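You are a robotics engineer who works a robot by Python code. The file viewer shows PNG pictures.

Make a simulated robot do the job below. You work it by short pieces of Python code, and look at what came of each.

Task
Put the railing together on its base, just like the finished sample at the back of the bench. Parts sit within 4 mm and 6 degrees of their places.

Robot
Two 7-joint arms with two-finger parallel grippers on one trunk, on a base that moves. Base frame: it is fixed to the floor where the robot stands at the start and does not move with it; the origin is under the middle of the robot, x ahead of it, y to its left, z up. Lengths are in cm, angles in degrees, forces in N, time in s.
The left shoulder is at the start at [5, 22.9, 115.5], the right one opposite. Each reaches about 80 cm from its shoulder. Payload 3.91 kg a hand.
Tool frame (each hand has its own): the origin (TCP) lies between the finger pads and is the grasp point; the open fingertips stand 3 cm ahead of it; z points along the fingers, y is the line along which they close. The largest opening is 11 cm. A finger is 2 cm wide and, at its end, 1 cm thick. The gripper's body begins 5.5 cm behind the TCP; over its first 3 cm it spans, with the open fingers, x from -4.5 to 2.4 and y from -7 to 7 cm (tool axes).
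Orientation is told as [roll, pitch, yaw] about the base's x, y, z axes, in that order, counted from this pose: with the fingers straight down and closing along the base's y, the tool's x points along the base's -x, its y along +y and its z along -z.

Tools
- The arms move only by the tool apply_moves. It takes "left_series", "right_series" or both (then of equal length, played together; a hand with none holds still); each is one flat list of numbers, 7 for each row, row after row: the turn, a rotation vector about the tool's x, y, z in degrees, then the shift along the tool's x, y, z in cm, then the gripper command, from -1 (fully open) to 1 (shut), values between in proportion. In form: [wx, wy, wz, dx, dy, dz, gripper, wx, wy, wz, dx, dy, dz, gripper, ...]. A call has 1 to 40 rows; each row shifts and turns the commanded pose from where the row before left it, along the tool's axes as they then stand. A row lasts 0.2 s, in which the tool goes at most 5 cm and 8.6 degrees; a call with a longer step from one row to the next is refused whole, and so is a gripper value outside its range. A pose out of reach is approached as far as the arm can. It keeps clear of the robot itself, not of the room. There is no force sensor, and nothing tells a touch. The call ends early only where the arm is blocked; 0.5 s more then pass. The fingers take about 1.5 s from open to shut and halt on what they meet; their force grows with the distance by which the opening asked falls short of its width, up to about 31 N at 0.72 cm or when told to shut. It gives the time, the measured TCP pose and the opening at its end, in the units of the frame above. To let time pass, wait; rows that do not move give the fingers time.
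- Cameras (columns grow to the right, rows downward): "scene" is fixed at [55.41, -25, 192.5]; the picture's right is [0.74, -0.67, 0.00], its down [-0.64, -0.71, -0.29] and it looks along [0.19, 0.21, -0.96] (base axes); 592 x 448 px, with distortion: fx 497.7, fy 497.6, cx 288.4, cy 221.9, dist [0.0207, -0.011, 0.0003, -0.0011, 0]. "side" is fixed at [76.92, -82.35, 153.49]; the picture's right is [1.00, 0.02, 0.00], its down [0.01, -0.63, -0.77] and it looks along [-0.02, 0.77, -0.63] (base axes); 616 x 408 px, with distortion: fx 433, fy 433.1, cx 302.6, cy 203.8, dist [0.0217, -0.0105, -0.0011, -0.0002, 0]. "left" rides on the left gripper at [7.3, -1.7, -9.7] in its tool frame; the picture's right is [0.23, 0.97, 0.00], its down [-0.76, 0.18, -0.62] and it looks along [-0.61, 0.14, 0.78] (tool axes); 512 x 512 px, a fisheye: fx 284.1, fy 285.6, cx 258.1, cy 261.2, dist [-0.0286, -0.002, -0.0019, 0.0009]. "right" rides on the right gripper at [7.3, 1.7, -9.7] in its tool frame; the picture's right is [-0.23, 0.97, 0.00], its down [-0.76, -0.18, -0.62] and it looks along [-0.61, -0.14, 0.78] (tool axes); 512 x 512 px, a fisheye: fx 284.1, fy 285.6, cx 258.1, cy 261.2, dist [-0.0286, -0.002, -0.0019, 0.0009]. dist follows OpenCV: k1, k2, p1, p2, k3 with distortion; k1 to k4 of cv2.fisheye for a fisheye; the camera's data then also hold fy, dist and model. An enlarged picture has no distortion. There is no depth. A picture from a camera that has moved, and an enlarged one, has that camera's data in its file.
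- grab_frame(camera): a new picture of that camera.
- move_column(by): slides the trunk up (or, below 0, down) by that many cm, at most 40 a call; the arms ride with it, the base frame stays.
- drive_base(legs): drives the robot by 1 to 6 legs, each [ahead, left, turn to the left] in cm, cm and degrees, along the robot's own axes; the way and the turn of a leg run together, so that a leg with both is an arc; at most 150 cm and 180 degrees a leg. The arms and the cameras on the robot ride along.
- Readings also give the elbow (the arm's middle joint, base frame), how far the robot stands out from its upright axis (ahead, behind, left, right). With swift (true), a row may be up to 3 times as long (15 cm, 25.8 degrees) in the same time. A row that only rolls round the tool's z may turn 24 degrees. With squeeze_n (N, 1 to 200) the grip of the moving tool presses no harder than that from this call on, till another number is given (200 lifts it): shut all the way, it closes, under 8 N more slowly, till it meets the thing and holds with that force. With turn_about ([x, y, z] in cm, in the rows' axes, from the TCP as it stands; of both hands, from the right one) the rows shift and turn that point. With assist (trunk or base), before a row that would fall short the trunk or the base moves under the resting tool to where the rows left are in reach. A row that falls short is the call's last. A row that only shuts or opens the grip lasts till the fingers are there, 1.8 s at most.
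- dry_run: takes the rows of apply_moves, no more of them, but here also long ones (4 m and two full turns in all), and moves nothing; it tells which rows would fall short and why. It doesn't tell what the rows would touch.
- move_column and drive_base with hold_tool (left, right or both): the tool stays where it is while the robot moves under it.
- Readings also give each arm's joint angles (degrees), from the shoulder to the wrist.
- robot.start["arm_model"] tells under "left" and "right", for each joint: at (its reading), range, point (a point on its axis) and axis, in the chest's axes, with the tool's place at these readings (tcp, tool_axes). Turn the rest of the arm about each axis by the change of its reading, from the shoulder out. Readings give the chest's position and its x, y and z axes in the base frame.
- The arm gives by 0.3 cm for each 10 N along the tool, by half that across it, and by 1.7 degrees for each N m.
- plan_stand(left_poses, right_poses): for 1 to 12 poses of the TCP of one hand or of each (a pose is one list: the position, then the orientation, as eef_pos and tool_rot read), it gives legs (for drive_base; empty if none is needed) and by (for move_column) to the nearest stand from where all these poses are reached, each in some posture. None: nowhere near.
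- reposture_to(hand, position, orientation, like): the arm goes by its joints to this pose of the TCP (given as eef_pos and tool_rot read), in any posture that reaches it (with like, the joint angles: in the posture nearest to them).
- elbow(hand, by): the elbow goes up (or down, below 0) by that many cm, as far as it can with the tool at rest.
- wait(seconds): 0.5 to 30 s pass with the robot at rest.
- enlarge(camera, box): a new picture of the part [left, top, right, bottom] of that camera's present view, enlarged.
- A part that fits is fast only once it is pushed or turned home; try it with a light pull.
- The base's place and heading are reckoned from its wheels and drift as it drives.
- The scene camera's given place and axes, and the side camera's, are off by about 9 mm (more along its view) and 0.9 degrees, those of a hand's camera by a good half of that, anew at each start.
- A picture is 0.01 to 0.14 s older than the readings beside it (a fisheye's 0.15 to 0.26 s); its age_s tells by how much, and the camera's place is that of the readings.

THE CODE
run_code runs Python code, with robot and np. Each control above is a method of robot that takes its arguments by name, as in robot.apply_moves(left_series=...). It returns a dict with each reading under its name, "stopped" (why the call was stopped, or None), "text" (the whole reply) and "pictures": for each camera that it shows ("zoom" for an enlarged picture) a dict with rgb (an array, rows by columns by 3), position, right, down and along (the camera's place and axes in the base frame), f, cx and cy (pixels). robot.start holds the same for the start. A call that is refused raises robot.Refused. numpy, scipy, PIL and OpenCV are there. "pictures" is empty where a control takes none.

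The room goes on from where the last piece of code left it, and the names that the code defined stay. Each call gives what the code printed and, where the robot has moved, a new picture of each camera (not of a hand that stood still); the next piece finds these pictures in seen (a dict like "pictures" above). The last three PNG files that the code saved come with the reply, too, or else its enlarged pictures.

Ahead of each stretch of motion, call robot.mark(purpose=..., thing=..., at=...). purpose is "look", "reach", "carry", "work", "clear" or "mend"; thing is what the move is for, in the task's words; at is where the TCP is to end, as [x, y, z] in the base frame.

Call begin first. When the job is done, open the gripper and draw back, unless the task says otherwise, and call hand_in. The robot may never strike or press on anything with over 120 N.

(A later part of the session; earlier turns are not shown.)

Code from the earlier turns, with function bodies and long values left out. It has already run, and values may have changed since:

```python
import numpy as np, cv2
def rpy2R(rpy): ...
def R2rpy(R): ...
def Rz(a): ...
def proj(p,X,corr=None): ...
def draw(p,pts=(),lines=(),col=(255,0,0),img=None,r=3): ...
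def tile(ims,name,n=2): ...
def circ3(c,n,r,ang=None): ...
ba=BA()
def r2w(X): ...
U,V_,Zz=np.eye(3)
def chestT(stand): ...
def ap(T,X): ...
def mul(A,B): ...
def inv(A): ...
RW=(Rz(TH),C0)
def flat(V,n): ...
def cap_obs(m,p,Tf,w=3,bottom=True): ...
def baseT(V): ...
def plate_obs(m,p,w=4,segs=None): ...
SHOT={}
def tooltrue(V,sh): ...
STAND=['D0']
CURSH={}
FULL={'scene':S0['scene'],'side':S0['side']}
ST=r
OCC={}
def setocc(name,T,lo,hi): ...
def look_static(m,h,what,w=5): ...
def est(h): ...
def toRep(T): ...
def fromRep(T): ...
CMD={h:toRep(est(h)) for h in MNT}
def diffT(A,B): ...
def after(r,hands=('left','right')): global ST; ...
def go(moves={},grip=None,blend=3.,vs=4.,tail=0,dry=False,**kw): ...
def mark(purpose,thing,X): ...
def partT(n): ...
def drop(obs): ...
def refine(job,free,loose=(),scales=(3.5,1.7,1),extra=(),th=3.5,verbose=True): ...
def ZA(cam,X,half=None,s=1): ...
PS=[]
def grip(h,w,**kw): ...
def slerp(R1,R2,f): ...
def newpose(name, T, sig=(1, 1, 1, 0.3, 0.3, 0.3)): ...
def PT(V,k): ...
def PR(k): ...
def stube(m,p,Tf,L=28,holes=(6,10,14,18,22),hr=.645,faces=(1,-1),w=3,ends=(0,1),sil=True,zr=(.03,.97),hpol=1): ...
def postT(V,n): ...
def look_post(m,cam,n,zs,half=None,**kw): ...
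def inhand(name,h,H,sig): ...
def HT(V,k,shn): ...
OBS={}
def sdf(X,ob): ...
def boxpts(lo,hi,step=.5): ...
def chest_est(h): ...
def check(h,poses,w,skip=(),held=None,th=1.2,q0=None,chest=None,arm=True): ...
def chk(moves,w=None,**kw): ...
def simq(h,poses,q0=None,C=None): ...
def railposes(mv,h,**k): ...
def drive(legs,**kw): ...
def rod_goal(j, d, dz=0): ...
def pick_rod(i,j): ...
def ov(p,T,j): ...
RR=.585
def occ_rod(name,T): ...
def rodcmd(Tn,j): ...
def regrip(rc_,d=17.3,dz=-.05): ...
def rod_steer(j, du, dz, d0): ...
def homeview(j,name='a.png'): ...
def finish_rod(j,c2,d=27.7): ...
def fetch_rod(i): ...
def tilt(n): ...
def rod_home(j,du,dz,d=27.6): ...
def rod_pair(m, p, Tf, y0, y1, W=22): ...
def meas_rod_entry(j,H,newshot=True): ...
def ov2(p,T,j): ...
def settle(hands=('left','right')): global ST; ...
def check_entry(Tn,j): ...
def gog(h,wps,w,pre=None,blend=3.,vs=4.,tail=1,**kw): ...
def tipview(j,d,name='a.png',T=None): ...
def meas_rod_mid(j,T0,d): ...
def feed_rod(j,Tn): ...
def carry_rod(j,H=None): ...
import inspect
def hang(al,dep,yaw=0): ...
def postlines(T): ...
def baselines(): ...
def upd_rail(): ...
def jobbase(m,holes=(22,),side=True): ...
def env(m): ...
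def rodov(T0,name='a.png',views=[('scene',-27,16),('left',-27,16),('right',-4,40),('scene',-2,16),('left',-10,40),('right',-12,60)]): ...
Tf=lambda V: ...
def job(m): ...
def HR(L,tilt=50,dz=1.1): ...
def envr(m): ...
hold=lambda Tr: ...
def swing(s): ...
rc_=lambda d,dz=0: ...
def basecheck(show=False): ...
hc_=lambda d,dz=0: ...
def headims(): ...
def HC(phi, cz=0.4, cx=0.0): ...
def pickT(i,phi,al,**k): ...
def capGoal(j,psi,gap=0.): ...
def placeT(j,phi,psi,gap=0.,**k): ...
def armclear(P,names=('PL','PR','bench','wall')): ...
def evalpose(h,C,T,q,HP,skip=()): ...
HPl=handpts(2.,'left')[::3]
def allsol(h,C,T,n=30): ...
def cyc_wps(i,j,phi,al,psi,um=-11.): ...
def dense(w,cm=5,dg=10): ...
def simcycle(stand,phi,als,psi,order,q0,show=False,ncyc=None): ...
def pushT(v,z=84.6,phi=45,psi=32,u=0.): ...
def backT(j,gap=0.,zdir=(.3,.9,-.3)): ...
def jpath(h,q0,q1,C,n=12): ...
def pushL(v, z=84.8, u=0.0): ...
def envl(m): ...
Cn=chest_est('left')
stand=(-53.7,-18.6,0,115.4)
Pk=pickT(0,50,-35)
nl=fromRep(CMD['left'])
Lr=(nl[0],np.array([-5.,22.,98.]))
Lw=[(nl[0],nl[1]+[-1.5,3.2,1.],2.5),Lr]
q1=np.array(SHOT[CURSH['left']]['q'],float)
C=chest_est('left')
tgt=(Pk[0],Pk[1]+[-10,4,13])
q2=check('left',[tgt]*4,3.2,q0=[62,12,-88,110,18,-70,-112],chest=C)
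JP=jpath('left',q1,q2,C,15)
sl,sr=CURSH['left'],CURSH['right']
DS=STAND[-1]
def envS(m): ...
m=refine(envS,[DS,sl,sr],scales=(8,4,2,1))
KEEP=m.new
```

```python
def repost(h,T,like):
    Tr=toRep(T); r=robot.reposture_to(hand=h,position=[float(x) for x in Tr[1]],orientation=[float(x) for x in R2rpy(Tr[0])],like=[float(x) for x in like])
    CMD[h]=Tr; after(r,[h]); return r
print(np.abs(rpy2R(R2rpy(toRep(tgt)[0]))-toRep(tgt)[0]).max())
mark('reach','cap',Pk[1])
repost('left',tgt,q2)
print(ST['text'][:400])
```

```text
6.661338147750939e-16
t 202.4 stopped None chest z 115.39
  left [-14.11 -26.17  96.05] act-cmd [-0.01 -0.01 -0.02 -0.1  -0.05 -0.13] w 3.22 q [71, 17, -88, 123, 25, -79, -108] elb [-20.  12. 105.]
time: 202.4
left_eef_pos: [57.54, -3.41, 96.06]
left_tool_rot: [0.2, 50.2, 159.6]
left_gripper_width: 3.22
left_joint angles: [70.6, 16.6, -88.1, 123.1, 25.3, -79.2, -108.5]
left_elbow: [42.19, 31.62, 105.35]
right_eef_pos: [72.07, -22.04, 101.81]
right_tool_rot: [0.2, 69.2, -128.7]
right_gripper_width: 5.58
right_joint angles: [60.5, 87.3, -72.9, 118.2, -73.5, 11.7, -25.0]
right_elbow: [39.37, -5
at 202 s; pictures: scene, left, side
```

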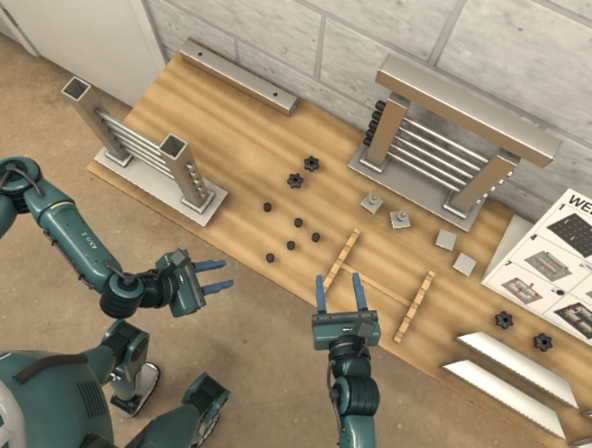

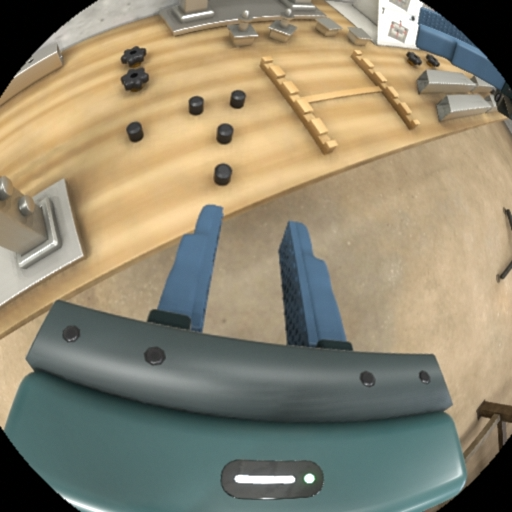

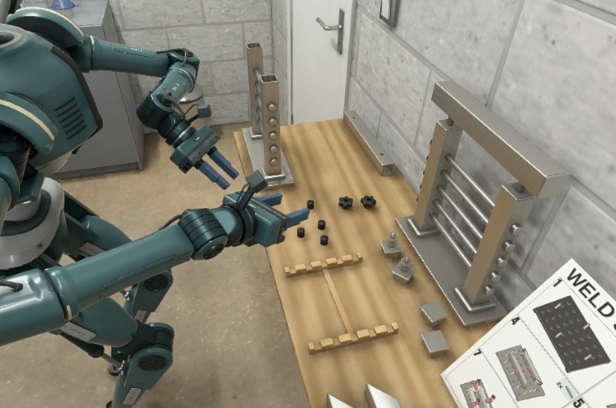

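```python
CAPS=[0,1,2,3,4]
def loc_caps(h='left',scales=(4,2,1),stand=False):
    s=CURSH[h]
    def job(m):
        PS[:]=[]
        for i in CAPS:
            p=ZA(h,ap(flat(ba.v,'C%d'%i),[0,0,1]),30); cap_obs(m,p,lambda V,i=i:flat(V,'C%d'%i),3); PS.append(p)
        p=ZA(h,ap(baseT(ba.v),[0,-14,1.4]),60); plate_obs(m,p,3); PS.append(p)
    m=refine(job,[s]+([DS] if stand else []),scales=scales,extra=KEEP if stand else ()); return m
m=loc_caps(stand=True); KEEP=KEEP+m.new; ba.show(DS,CURSH['left']); print(diffT(fromRep(CMD['left']),est('left')))
PHI=50; KC=dict(cz=.3,cx=.1); HCAP=HC(PHI,**KC)
Pk=pickT(0,PHI,-35,**KC); zt=Pk[0][:,2]
W=[(Pk[0],Pk[1]-zt*2+[0,0,2.5]),Pk+(1.2,)]
chk({'left':W},w=3.2,th=1.)
go({'left':W},blend=1.5,tail=2)
m=loc_caps(); print(diffT(Pk,est('left'))); tile([m.img(p) for p in PS],'a.png',3); drop(m.new)
```

```text
cost 36.6 n 271 it 0
D3 [ 0.012 -0.04   0.35   0.233  0.367 -0.012] +- [0.025 0.032 0.028 0.013 0.012 0.015]
s133l [-0.013  0.022  0.078  0.081  0.027 -0.044] +- [0.066 0.074 0.055 0.036 0.029 0.031]
[-0.028 -0.075  0.009 -0.118 -0.115 -0.243]
left N 8 close: {('C0', 'hand'): (0.42, 7), ('bench', 'hand'): (0.28, 7)} | ik err 0.0 margin 24 q [63, 8, -95, 88, 17, -52, -112] elbow [-21.   7. 101.]
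t 204.5 stopped None chest z 115.39
  left [ -4.   -30.25  82.94] act-cmd [ 0.02 -0.03 -0.03 -0.14 -0.07 -0.18] w 3.22 q [62, 8, -94, 88, 17, -52, -113] elb [-21.   7. 101.]
cost 64.0 n 98 it 2
dropped ['capside']
[ 0.041 -0.158 -0.014 -0.131 -0.18  -0.232]
at 205 s; pictures: scene, left, side, a.png
```

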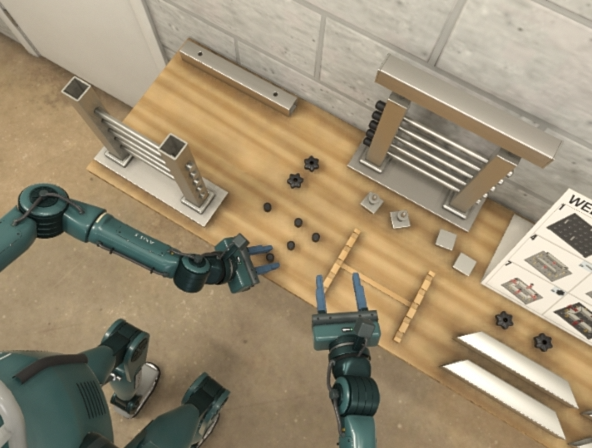

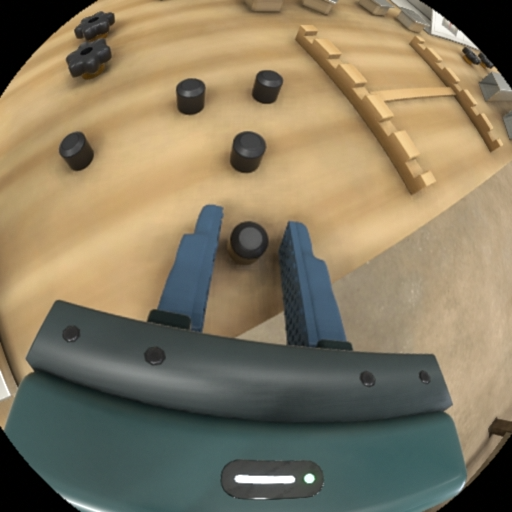

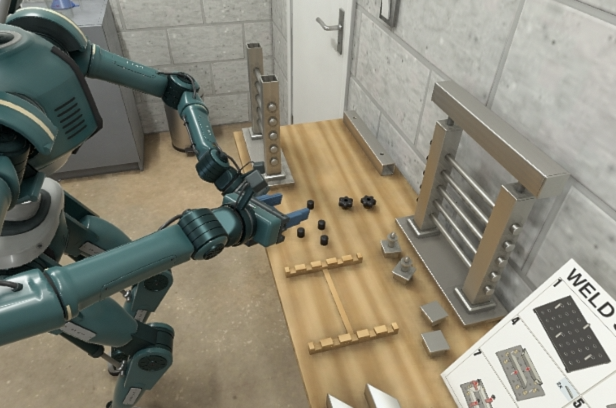

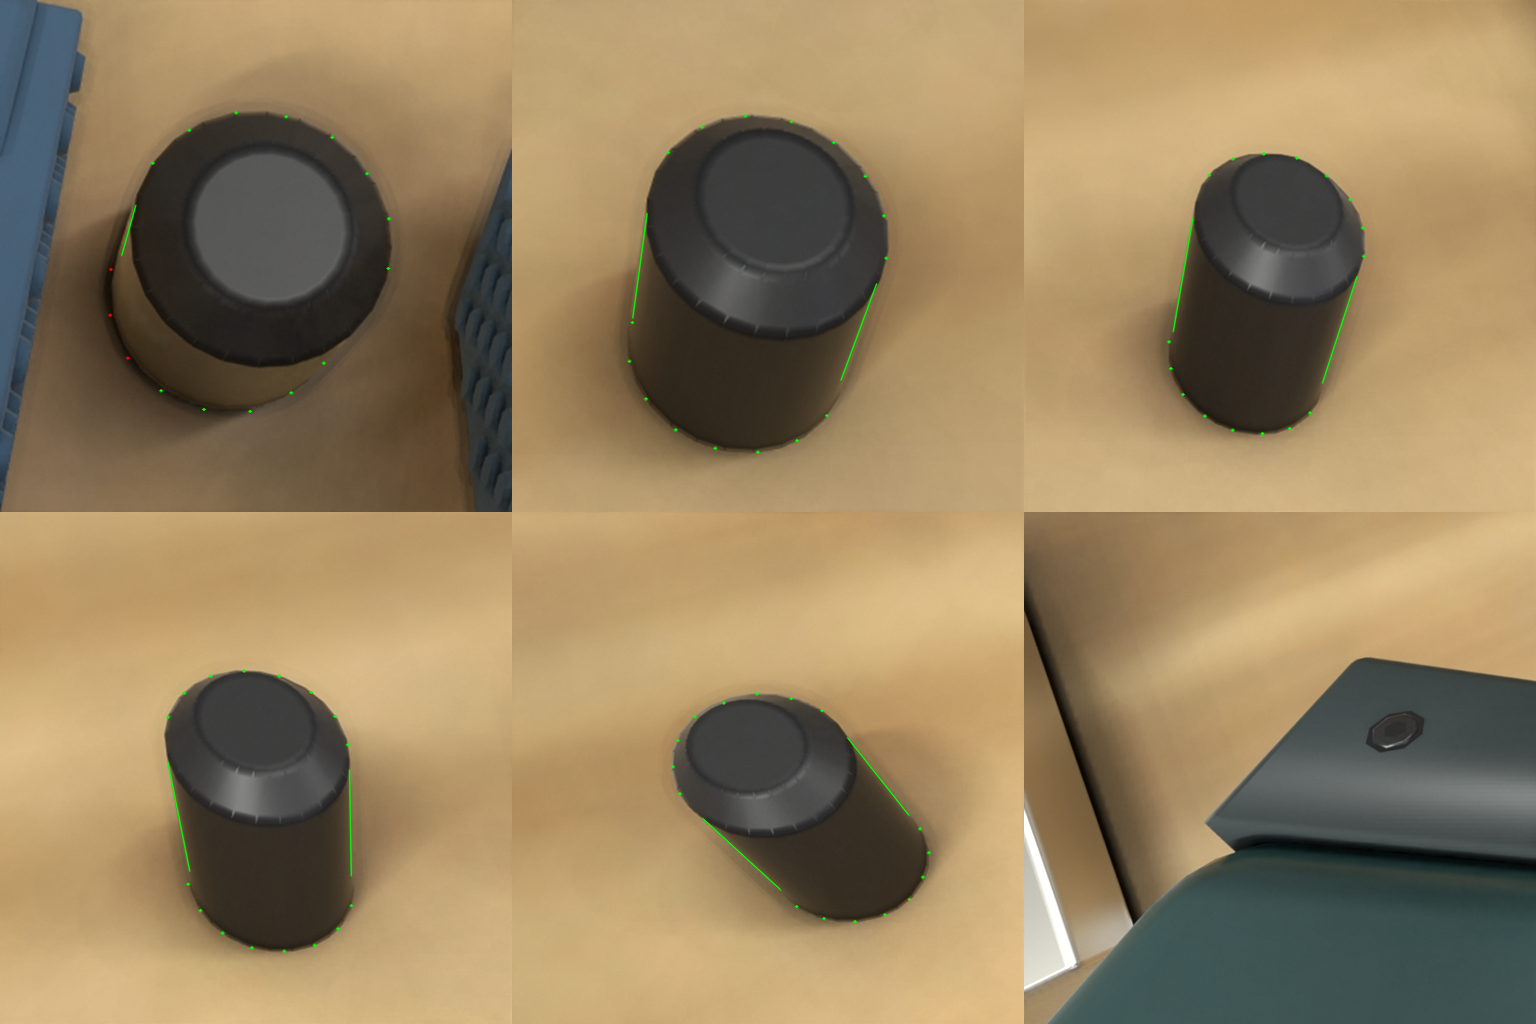

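```python
ba.add('capt',np.array([.57,2.15]),np.array([.1,.1]))
def job(m):
    for i in CAPS:
        p=ZA('left',ap(flat(ba.v,'C%d'%i),[0,0,1]),30); m.circ(p,lambda V,i=i:(ap(flat(V,'C%d'%i),[0,0,V['capt'][1]]),flat(V,'C%d'%i)[0][:,2],V['capt'][0]),'top',w=5,px=2)
m=refine(job,['capt'],scales=(2,1)); ba.show('capt','cap'); drop(m.new)
def capinhand(i,al):
    H=mul(inv(est('left')),(Rz(al),partT('C%d'%i)[1])); H=(H[0],H[1]*[1,0,1]); return H
Hc=capinhand(0,-35); print(diffT(HCAP,Hc))
PSI=55
def carry_wps(Pk,j,H,gap=2.2):
    Pl=mul(capGoal(j,PSI,gap),inv(H)); zmid=max(91,Pl[1][2]-2)
    return [(Pk[0],Pk[1]+[-.5,0,4.5],2.5),(slerp(Pk[0],Pl[0],.2),np.array([-10.5,min(-17,Pk[1][1]+9),max(90,zmid-4)])),(slerp(Pk[0],Pl[0],.8),np.array([-10.5,14.,zmid])),(Pl[0],Pl[1]+[-2.,2.5,.3]),Pl+(1.5,)]
W=carry_wps(fromRep(CMD['left']),0,Hc); CB=ap(Hc,boxpts((-.9,-.9,0),(.9,.9,2.1),.5))
chk({'left':W},w=1.85,th=1.5,held=CB,skip=('C0',),blend=3.)
Q,e,mg,st_=simq('left',railposes({'left':W},'left')); print(len(Q),e,mg,st_)
```

```text
cost 127.0 n 80 it 0
capt [0.573 2.117] +- [0.004 0.007]
cap [0.931 2.03  1.803 0.55 ] +- None
[-0.081 -0.    -0.109  0.18  -0.223 -0.147]
left N 21 close: {('bench', 'hand'): (1.37, 0), ('bench', 'held'): (1.07, 0), ('rodin0', 'hand'): (0.86, 20), ('rodin0', 'held'): (0.55, 20)} | ik err 0.0 margin 17 q [47, 69, -59, 77, 128, -51, -120] elbow [-39.  33. 107.]
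22 3.889814181152248e-14 17.014711692139443 16.10814195777644
at 205 s; pictures: none, as the robot has not moved
```

```python
grip('left',0); assert 1.6<ST['left_gripper_width']<2.0
CAPS.remove(0); OBS.pop('C0')
mark('carry','cap',mul(capGoal(0,PSI,0),inv(Hc))[1])
go({'left':W},tail=2)
G=mul(RW,capGoal(0,PSI,2.2)); Tc=mul(tooltrue(ba.v,CURSH['left']),Hc)
def caplines(T): return [ap(T,circ3([0,0,z],Zz,r)) for z,r in [(0,.93),(1.8,.93),(2.117,.573)]]
def tiplines(js=range(5),d=27.65): return [ap(mul(RW,rod_goal(j,d,-.06)),circ3([0,y,0],V_,r)) for j in js for y,r in [(0,.35),(-.3,RR)]]
ims=[draw(p,lines=caplines(Tc),img=draw(p,lines=postlines(postT(ba.v,'PL'))+tiplines(),col=(0,255,0))) for p in (FULL['left'],ZA('left',ap(G,[0,0,0]),50),ZA('scene',G[1],25))]
tile(ims,'a.png',3)
```

```text
t 205.3 stopped None chest z 115.39
  left [ -4.   -30.24  82.94] act-cmd [ 0.02 -0.03 -0.03 -0.14 -0.07 -0.14] w 1.74 q [62, 8, -94, 88, 17, -52, -113] elb [-21.   7. 101.]
t 210.0 stopped None chest z 115.42
  left [-0.9  19.86 88.5 ] act-cmd [-0.   -0.01 -0.03  0.15 -0.06  0.07] w 1.74 q [51, 69, -64, 77, 130, -50, -122] elb [-38.  33. 108.]
at 210 s; pictures: scene, left, side, a.png
```

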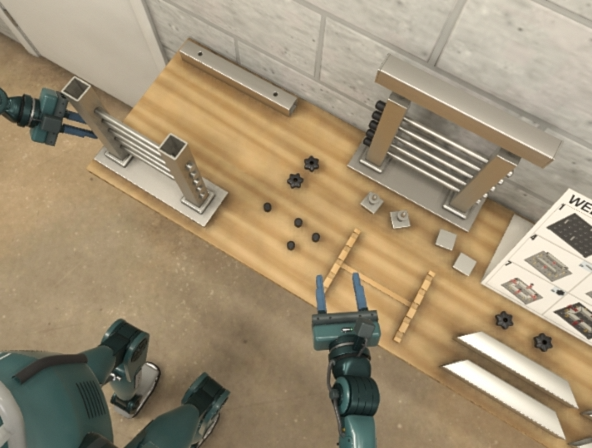

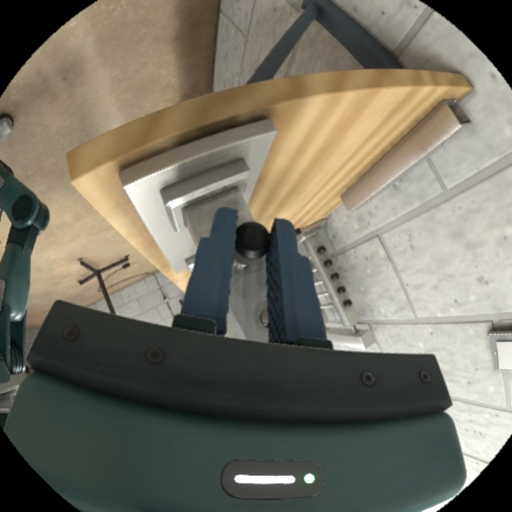

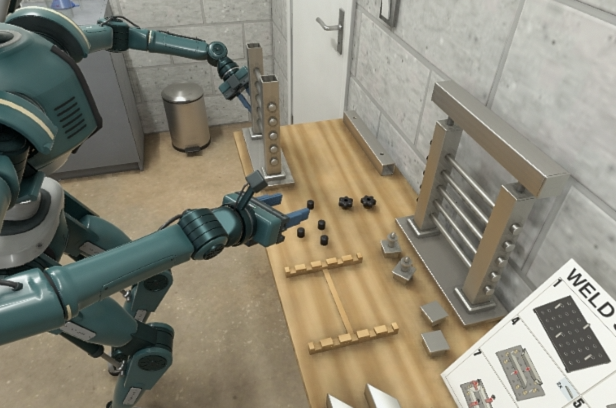

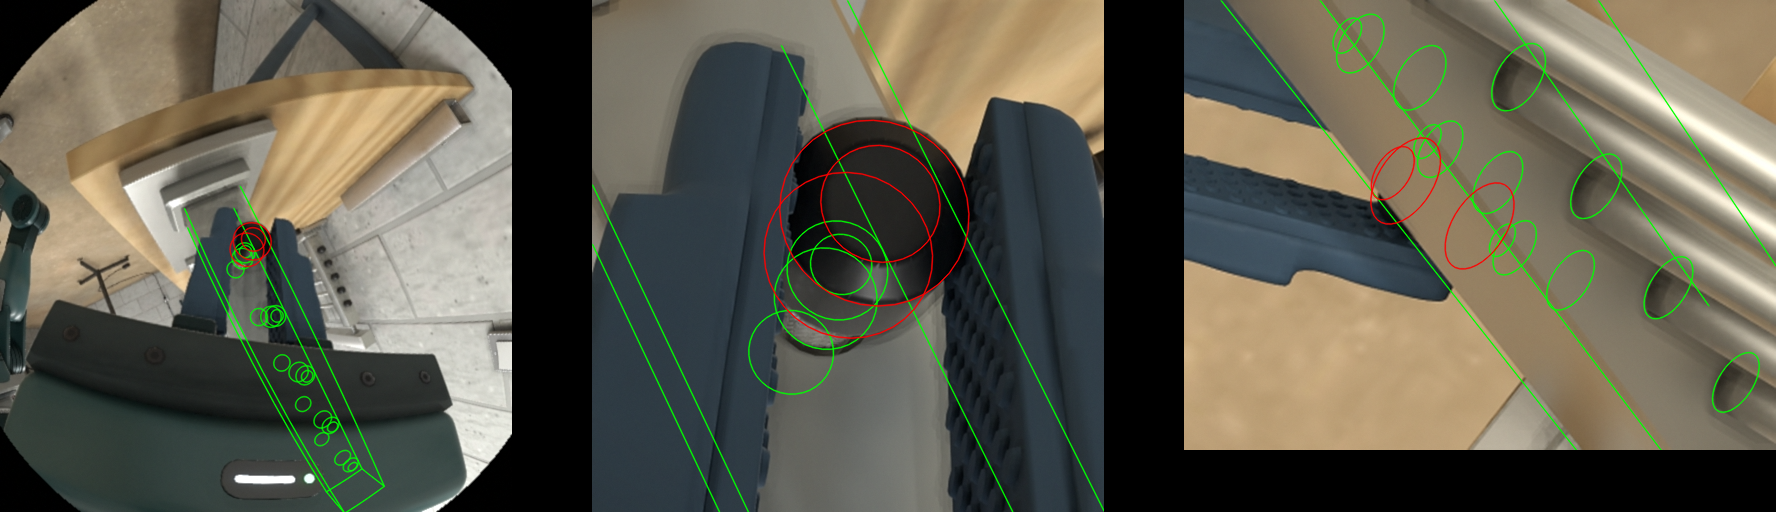

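```python
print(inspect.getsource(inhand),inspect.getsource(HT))
def meas_cap(j,H,gap):
    s=CURSH['left']; kc=inhand('capH','left',H,(1.,1.,.01,.1,.1,.03)); Tf=lambda V:HT(V,kc,s)
    def job(m):
        PS[:]=[]; T=Tf(ba.v)
        p=ZA('left',ap(T,[0,0,1.5]),32)
        m.circ(p,lambda V:(ap(Tf(V),[0,0,1.8]),Tf(V)[0][:,2],.931),'capsh',w=3,pol=1,side=-1,px=1.5,n=36); PS.append(p)
        setocc('cap',T,(-.95,-.95,0),(.95,.95,2.1))
        Tp=postT(ba.v,'PL')
        for z in (4+4*j,9+4*j):
            p=ZA('left',ap(Tp,[0,2,z]),70); stube(m,p,lambda V:postT(V,'PL'),ends=(1,),holes=(),zr=(max(.06,(z-5)/28),min(.97,(z+3)/28))); PS.append(p)
        p=ZA('left',ap(baseT(ba.v),[0,15,1.4]),90); plate_obs(m,p,3); PS.append(p)
        PS.extend(look_static(m,'left',['rail:11'],3)); OCC.pop('cap')
    m=refine(job,[s,kc],[s],scales=(3,1.7,1)); ba.show(s,kc); Tn=mul(inv(RW),Tf(ba.v))
    p=ZA('left',ap(Tf(ba.v),[0,0,-1]),60)
    tile([m.img(p) for p in PS]+[draw(p,lines=caplines(Tf(ba.v)),img=draw(p,lines=postlines(postT(ba.v,'PL'))[1:5]+[ap(postT(ba.v,'PL'),circ3([0,2,6+4*i],V_,.645)) for i in range(5)],col=(0,255,0)))],'a.png',3); drop(m.new)
    print('cap - goal',diffT(capGoal(j,PSI,gap),Tn),'hand-cmd',diffT(fromRep(CMD['left']),est('left'))); return Tn
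Tn=meas_cap(0,Hc,2.2)
```

```text
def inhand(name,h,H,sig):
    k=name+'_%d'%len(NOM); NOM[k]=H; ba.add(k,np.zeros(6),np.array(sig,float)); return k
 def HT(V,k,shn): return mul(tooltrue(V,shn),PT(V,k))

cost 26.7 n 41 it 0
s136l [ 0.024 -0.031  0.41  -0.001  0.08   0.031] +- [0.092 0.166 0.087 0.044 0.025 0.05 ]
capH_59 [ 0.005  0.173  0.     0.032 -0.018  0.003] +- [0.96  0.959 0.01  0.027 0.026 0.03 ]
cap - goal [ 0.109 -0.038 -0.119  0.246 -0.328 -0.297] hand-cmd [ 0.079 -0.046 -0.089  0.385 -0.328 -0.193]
at 210 s; pictures: a.png
```

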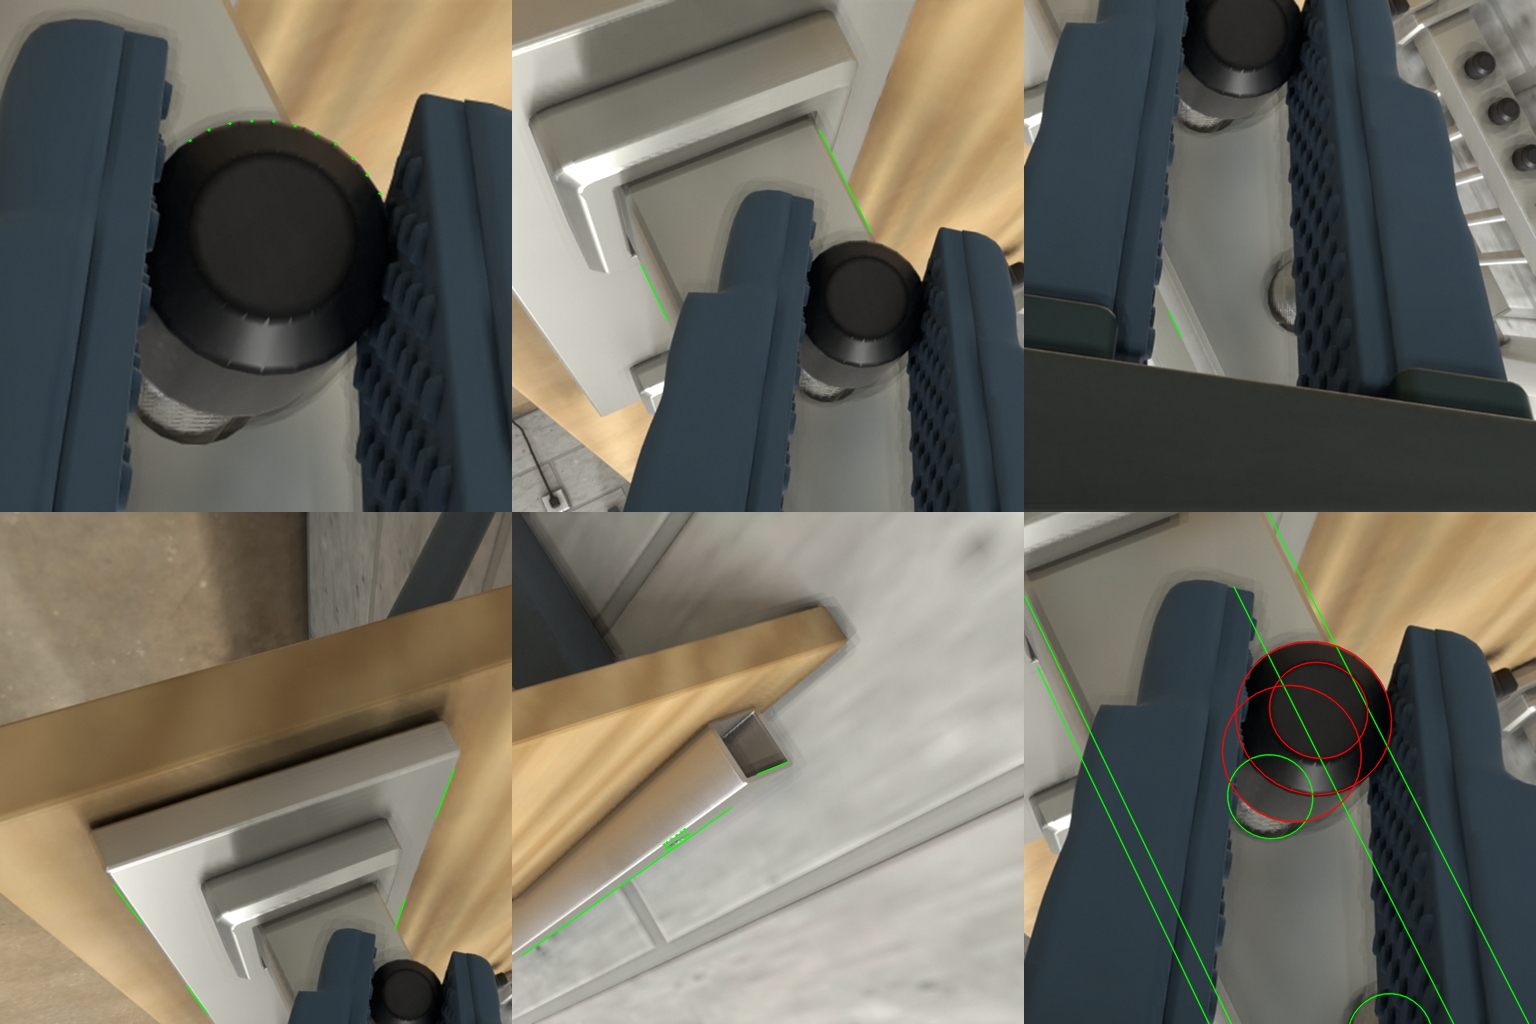

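```python
def headbox(j):
    c=proj(FULL['scene'],ap(mul(RW,rod_goal(j,27.65)),[0,-27.8,0])); return [int(c[0])-12,int(c[1])-9,int(c[0])+12,int(c[1])+9]
def headim(j): return robot.enlarge(camera='scene',box=headbox(j))['pictures']['zoom']['rgb']
def capcmd(j,Tn):
    Cc=mul(inv(Tn),fromRep(CMD['left'])); return lambda gap: mul((capGoal(j,PSI,gap)[0],capGoal(j,PSI,gap)[1]+[0,0,-.055]),Cc)
cc=capcmd(0,Tn); h0=headim(0); l0=ZA('left',ap(mul(RW,Tn),[0,0,1]),45)['rgb']
mark('work','cap',cc(0)[1])
go({'left':[cc(1.9)+(.2,),cc(1.0)+(.25,)]},blend=.1,tail=2)
h1=headim(0); l1=ZA('left',ap(mul(RW,capGoal(0,PSI,1.)),[0,0,1]),45)['rgb']
tile([h0,h1,l0,l1],'a.png',2)
```

```text
t 211.9 stopped None chest z 115.53
  left [-0.97 18.69 88.59] act-cmd [ 0.04 -0.02  0.    0.15  0.03 -0.14] w 1.74 q [53, 70, -67, 79, 130, -48, -120] elb [-38.  33. 108.]
at 212 s; pictures: scene, left, side, a.png
```

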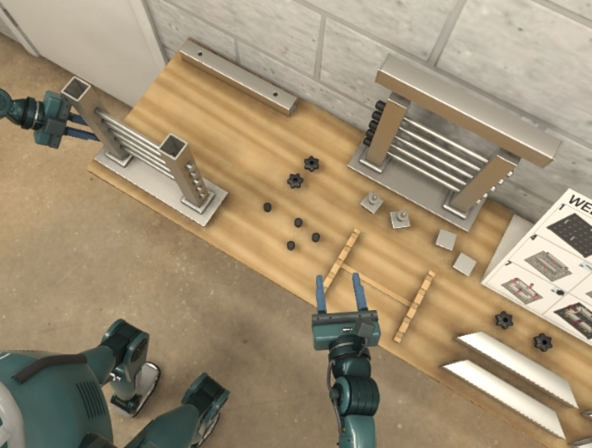

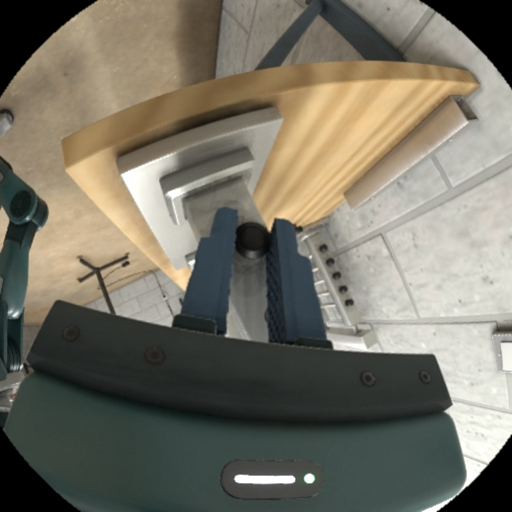

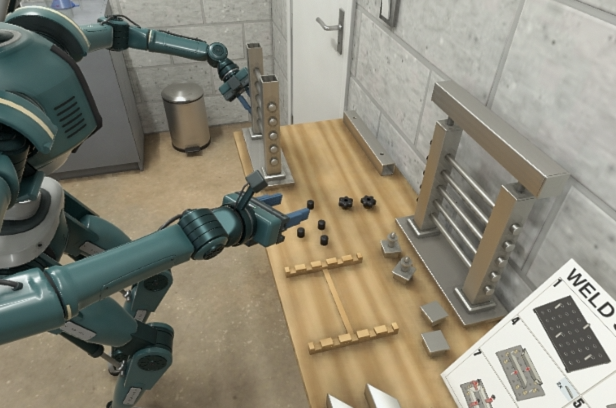

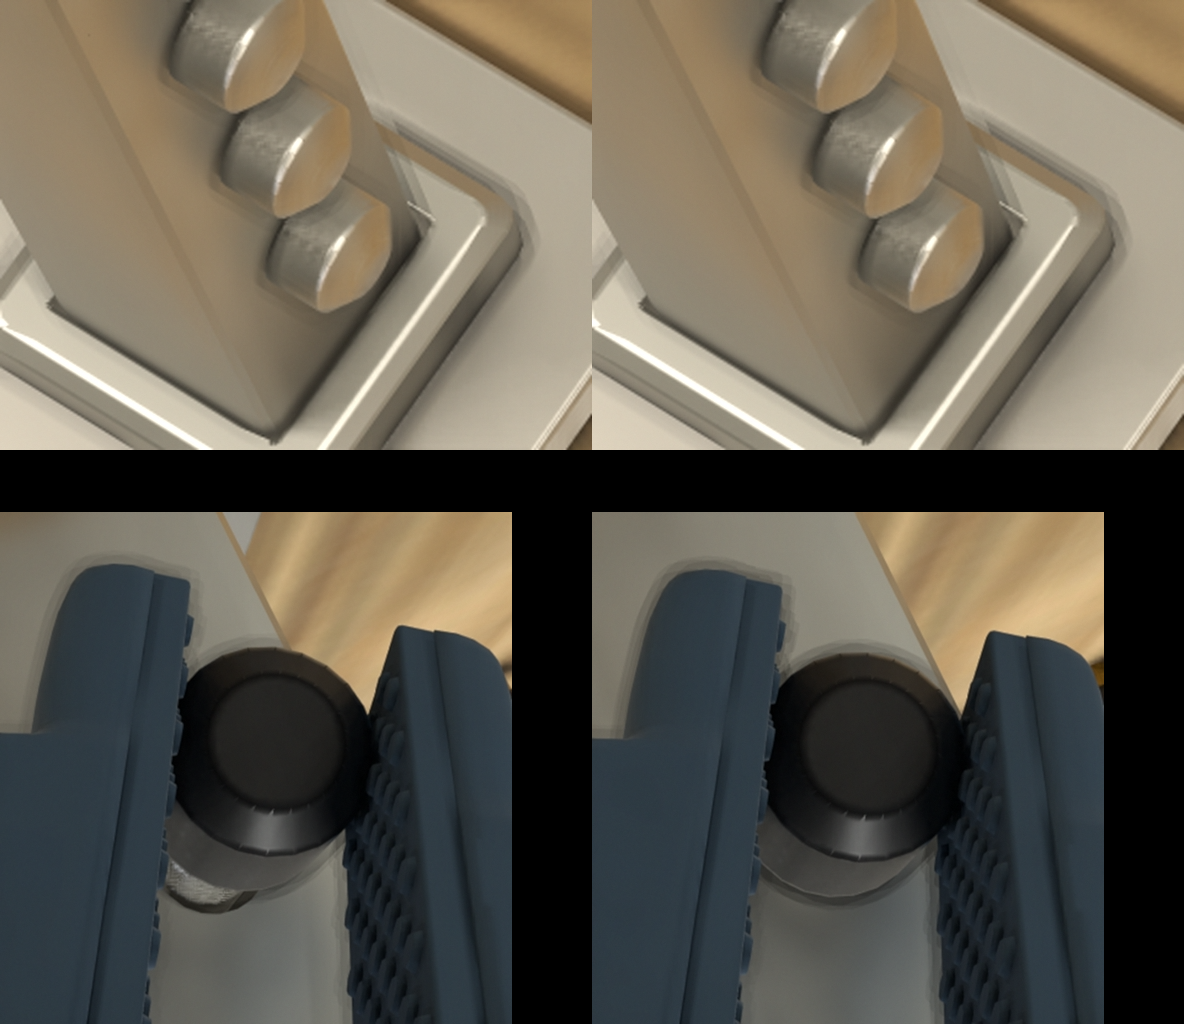

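```python
go({'left':[cc(0.)+(.25,)]},blend=.1,tail=2)
h2=headim(0); l2=ZA('left',ap(mul(RW,capGoal(0,PSI,0.)),[0,0,1]),45)['rgb']
tile([h1,h2,l1,l2],'a.png',2)
```

```text
t 213.6 stopped None chest z 115.53
  left [-1.02 17.73 88.58] act-cmd [-0.01  0.02 -0.01  0.15 -0.03 -0.08] w 1.74 q [53, 70, -68, 81, 129, -46, -118] elb [-38.  33. 108.]
at 214 s; pictures: scene, left, side, a.png
```

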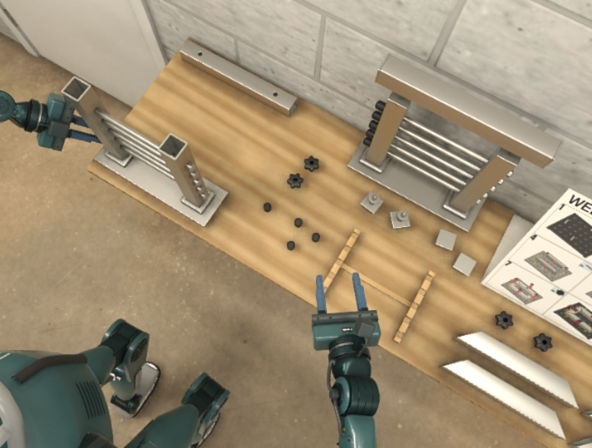

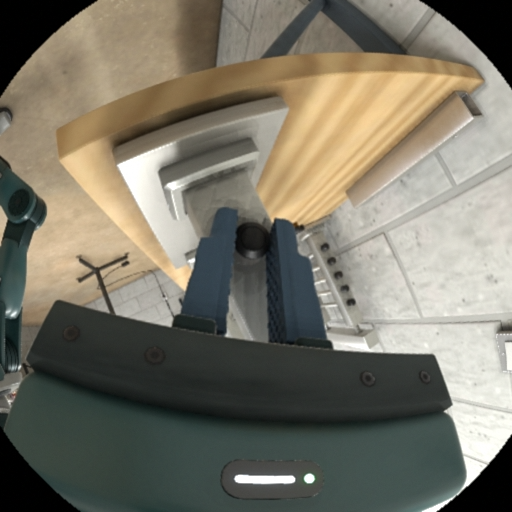

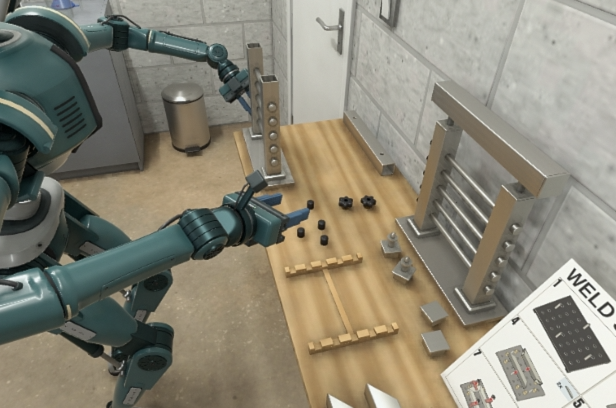

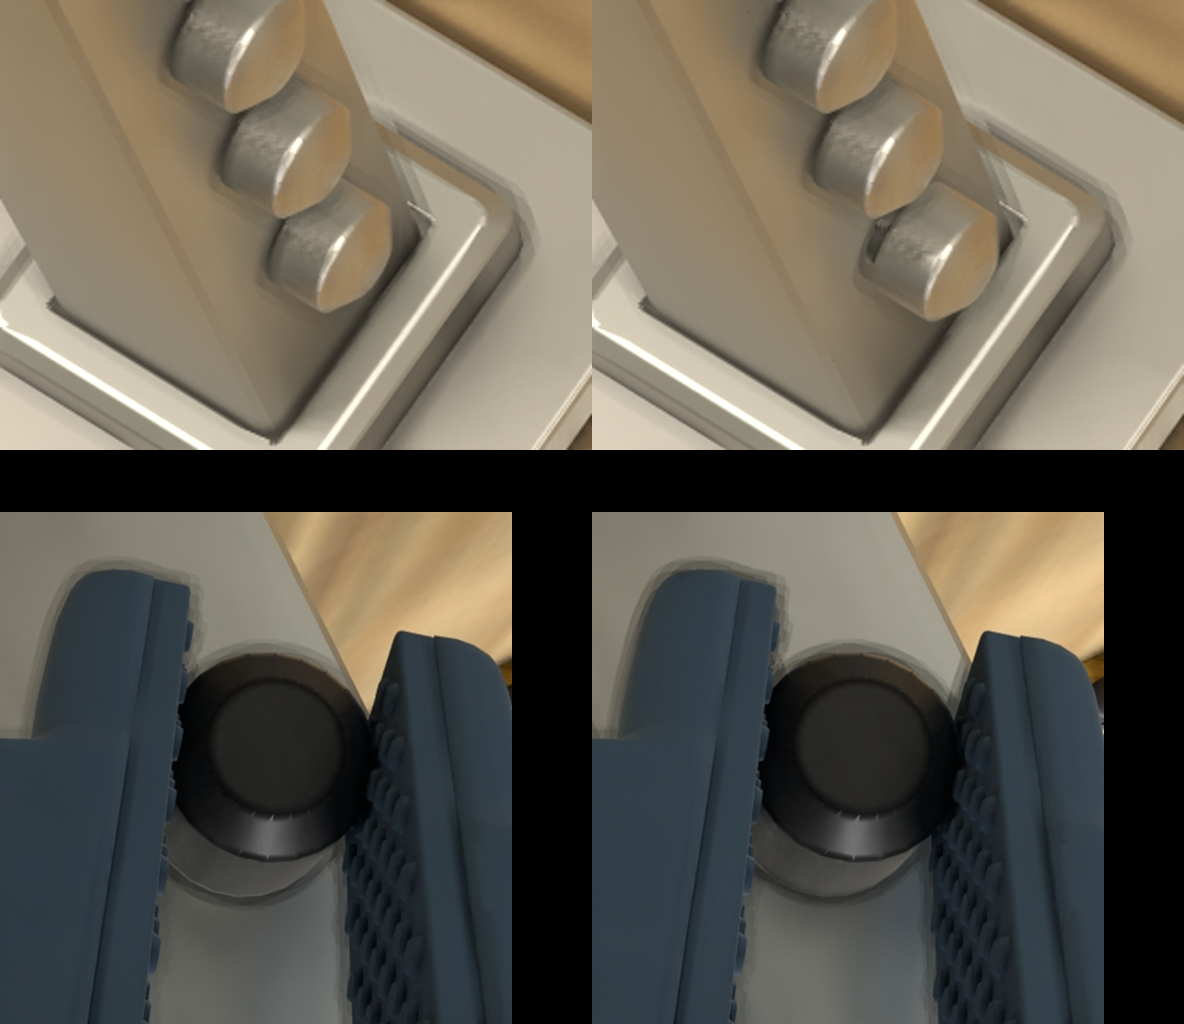

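```python
ims=[]
for cam,X,hf in [('right',[31.65,-36.5,95.4],14),('right',[31.65,-36.5,87.4],12),('scene',[31.65,-36.5,103.4],10),('scene',[31.65,-36.5,91],12),('side',[31.65,-63.5,103.4],10),('scene',[31.65,-63.5,103.4],10)]:
    ims.append(ZA(cam,ap(RW,X),hf)['rgb'])
tile(ims,'a.png',3)
```

```text
at 214 s; pictures: a.png
```

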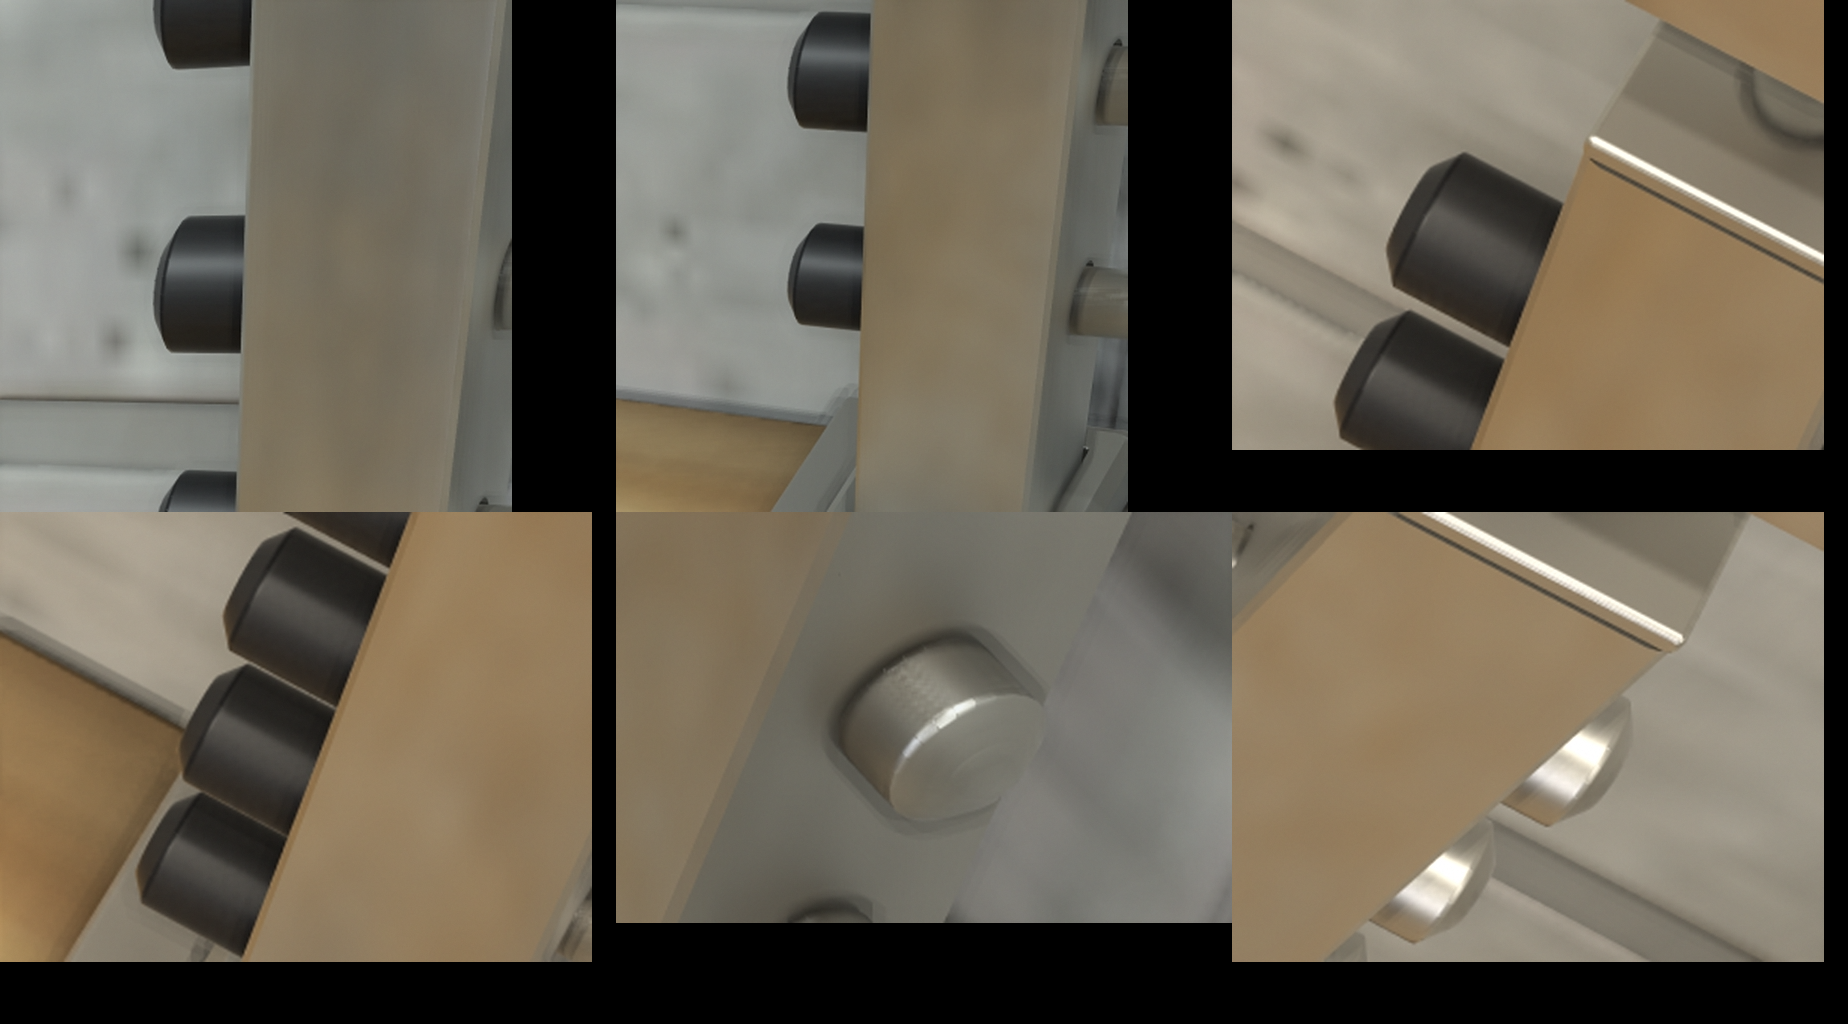

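```python
print(OBS['sample'],OBS['sbase'])
T0=(Rz(0),np.array([31.65,-39.35,81.36]))
ks=newpose('SL',T0,(.05,.05,2.,.5,.8,.03)); ba.add('sgap',np.array([.1]),np.array([.5]))
capS=lambda V,j: mul(PT(V,ks),(np.array([[1,0,0],[0,0,1],[0,-1,0.]]),np.array([0,2+V['sgap'][0],6+4*j])))
def job(m,caps=True):
    PS[:]=[]; T=PT(ba.v,ks)
    for cam,z,hf in [('scene',20,24),('scene',9,24),('right',14,50),('side',14,40)]:
        p=ZA(cam,ap(T,[0,1.5,z]),hf); stube(m,p,lambda V:PT(V,ks),ends=(),holes=(),zr=(max(.1,(z-8)/28),min(.85,(z+8)/28))); PS.append(p)
        if caps and cam!='side':
            for j in range(5):
                if abs(6+4*j-z)<=(4 if cam=='scene' else 8):
                    m.cyl(p,lambda V,j=j:(ap(capS(V,j),[0,0,1.]),ap(capS(V,j),[0,0,1.75]),.931),'capside',w=3,pol=1,px=1.5)
                    m.circ(p,lambda V,j=j:(ap(capS(V,j),[0,0,2.117]),capS(V,j)[0][:,2],.573),'captop',w=3,pol=1,side=-1,px=1.5,n=24)
m=refine(lambda m:job(m,False),[ks],scales=(6,3,1.5)); drop(m.new)
m=refine(job,[ks,'sgap'],scales=(3,1.5,1)); ba.show(ks,'sgap'); print(PR(ks))
tile([draw(p,lines=[l for j in range(5) for l in caplines(capS(ba.v,j))],img=m.img(p)) for p in PS]+[ZA('left',ap(PT(ba.v,ks),[0,2,14]),22)['rgb']],'a.png',3); drop(m.new)
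```

```text
((array([[ 1.   , -0.023,  0.   ],
       [ 0.023,  1.   ,  0.   ],
       [ 0.   ,  0.   ,  1.   ]]), array([ 31.65, -50.3 ,  80.  ])), array([ -2.2, -16.4,   0. ]), array([ 2.2, 16.4, 36.8])) ((array([[ 1.   , -0.023,  0.   ],
       [ 0.023,  1.   ,  0.   ],
       [ 0.   ,  0.   ,  1.   ]]), array([ 31.65, -50.3 ,  80.  ])), array([ -5., -16.,   0.]), array([ 5. , 16. ,  1.4]))
cost 5.0 n 16 it 0
cost 120.5 n 144 it 0
SL_60 [ 0.044  0.003  1.644 -0.474  0.062  0.065] +- [0.025 0.04  0.173 0.017 0.009 0.018]
sgap [0.086] +- [0.007]
(array([[ 1.   , -0.029,  0.   ],
       [ 0.029,  1.   , -0.001],
       [-0.   ,  0.001,  1.   ]]), array([ 31.176, -39.288,  81.425]))
at 214 s; pictures: a.png
```

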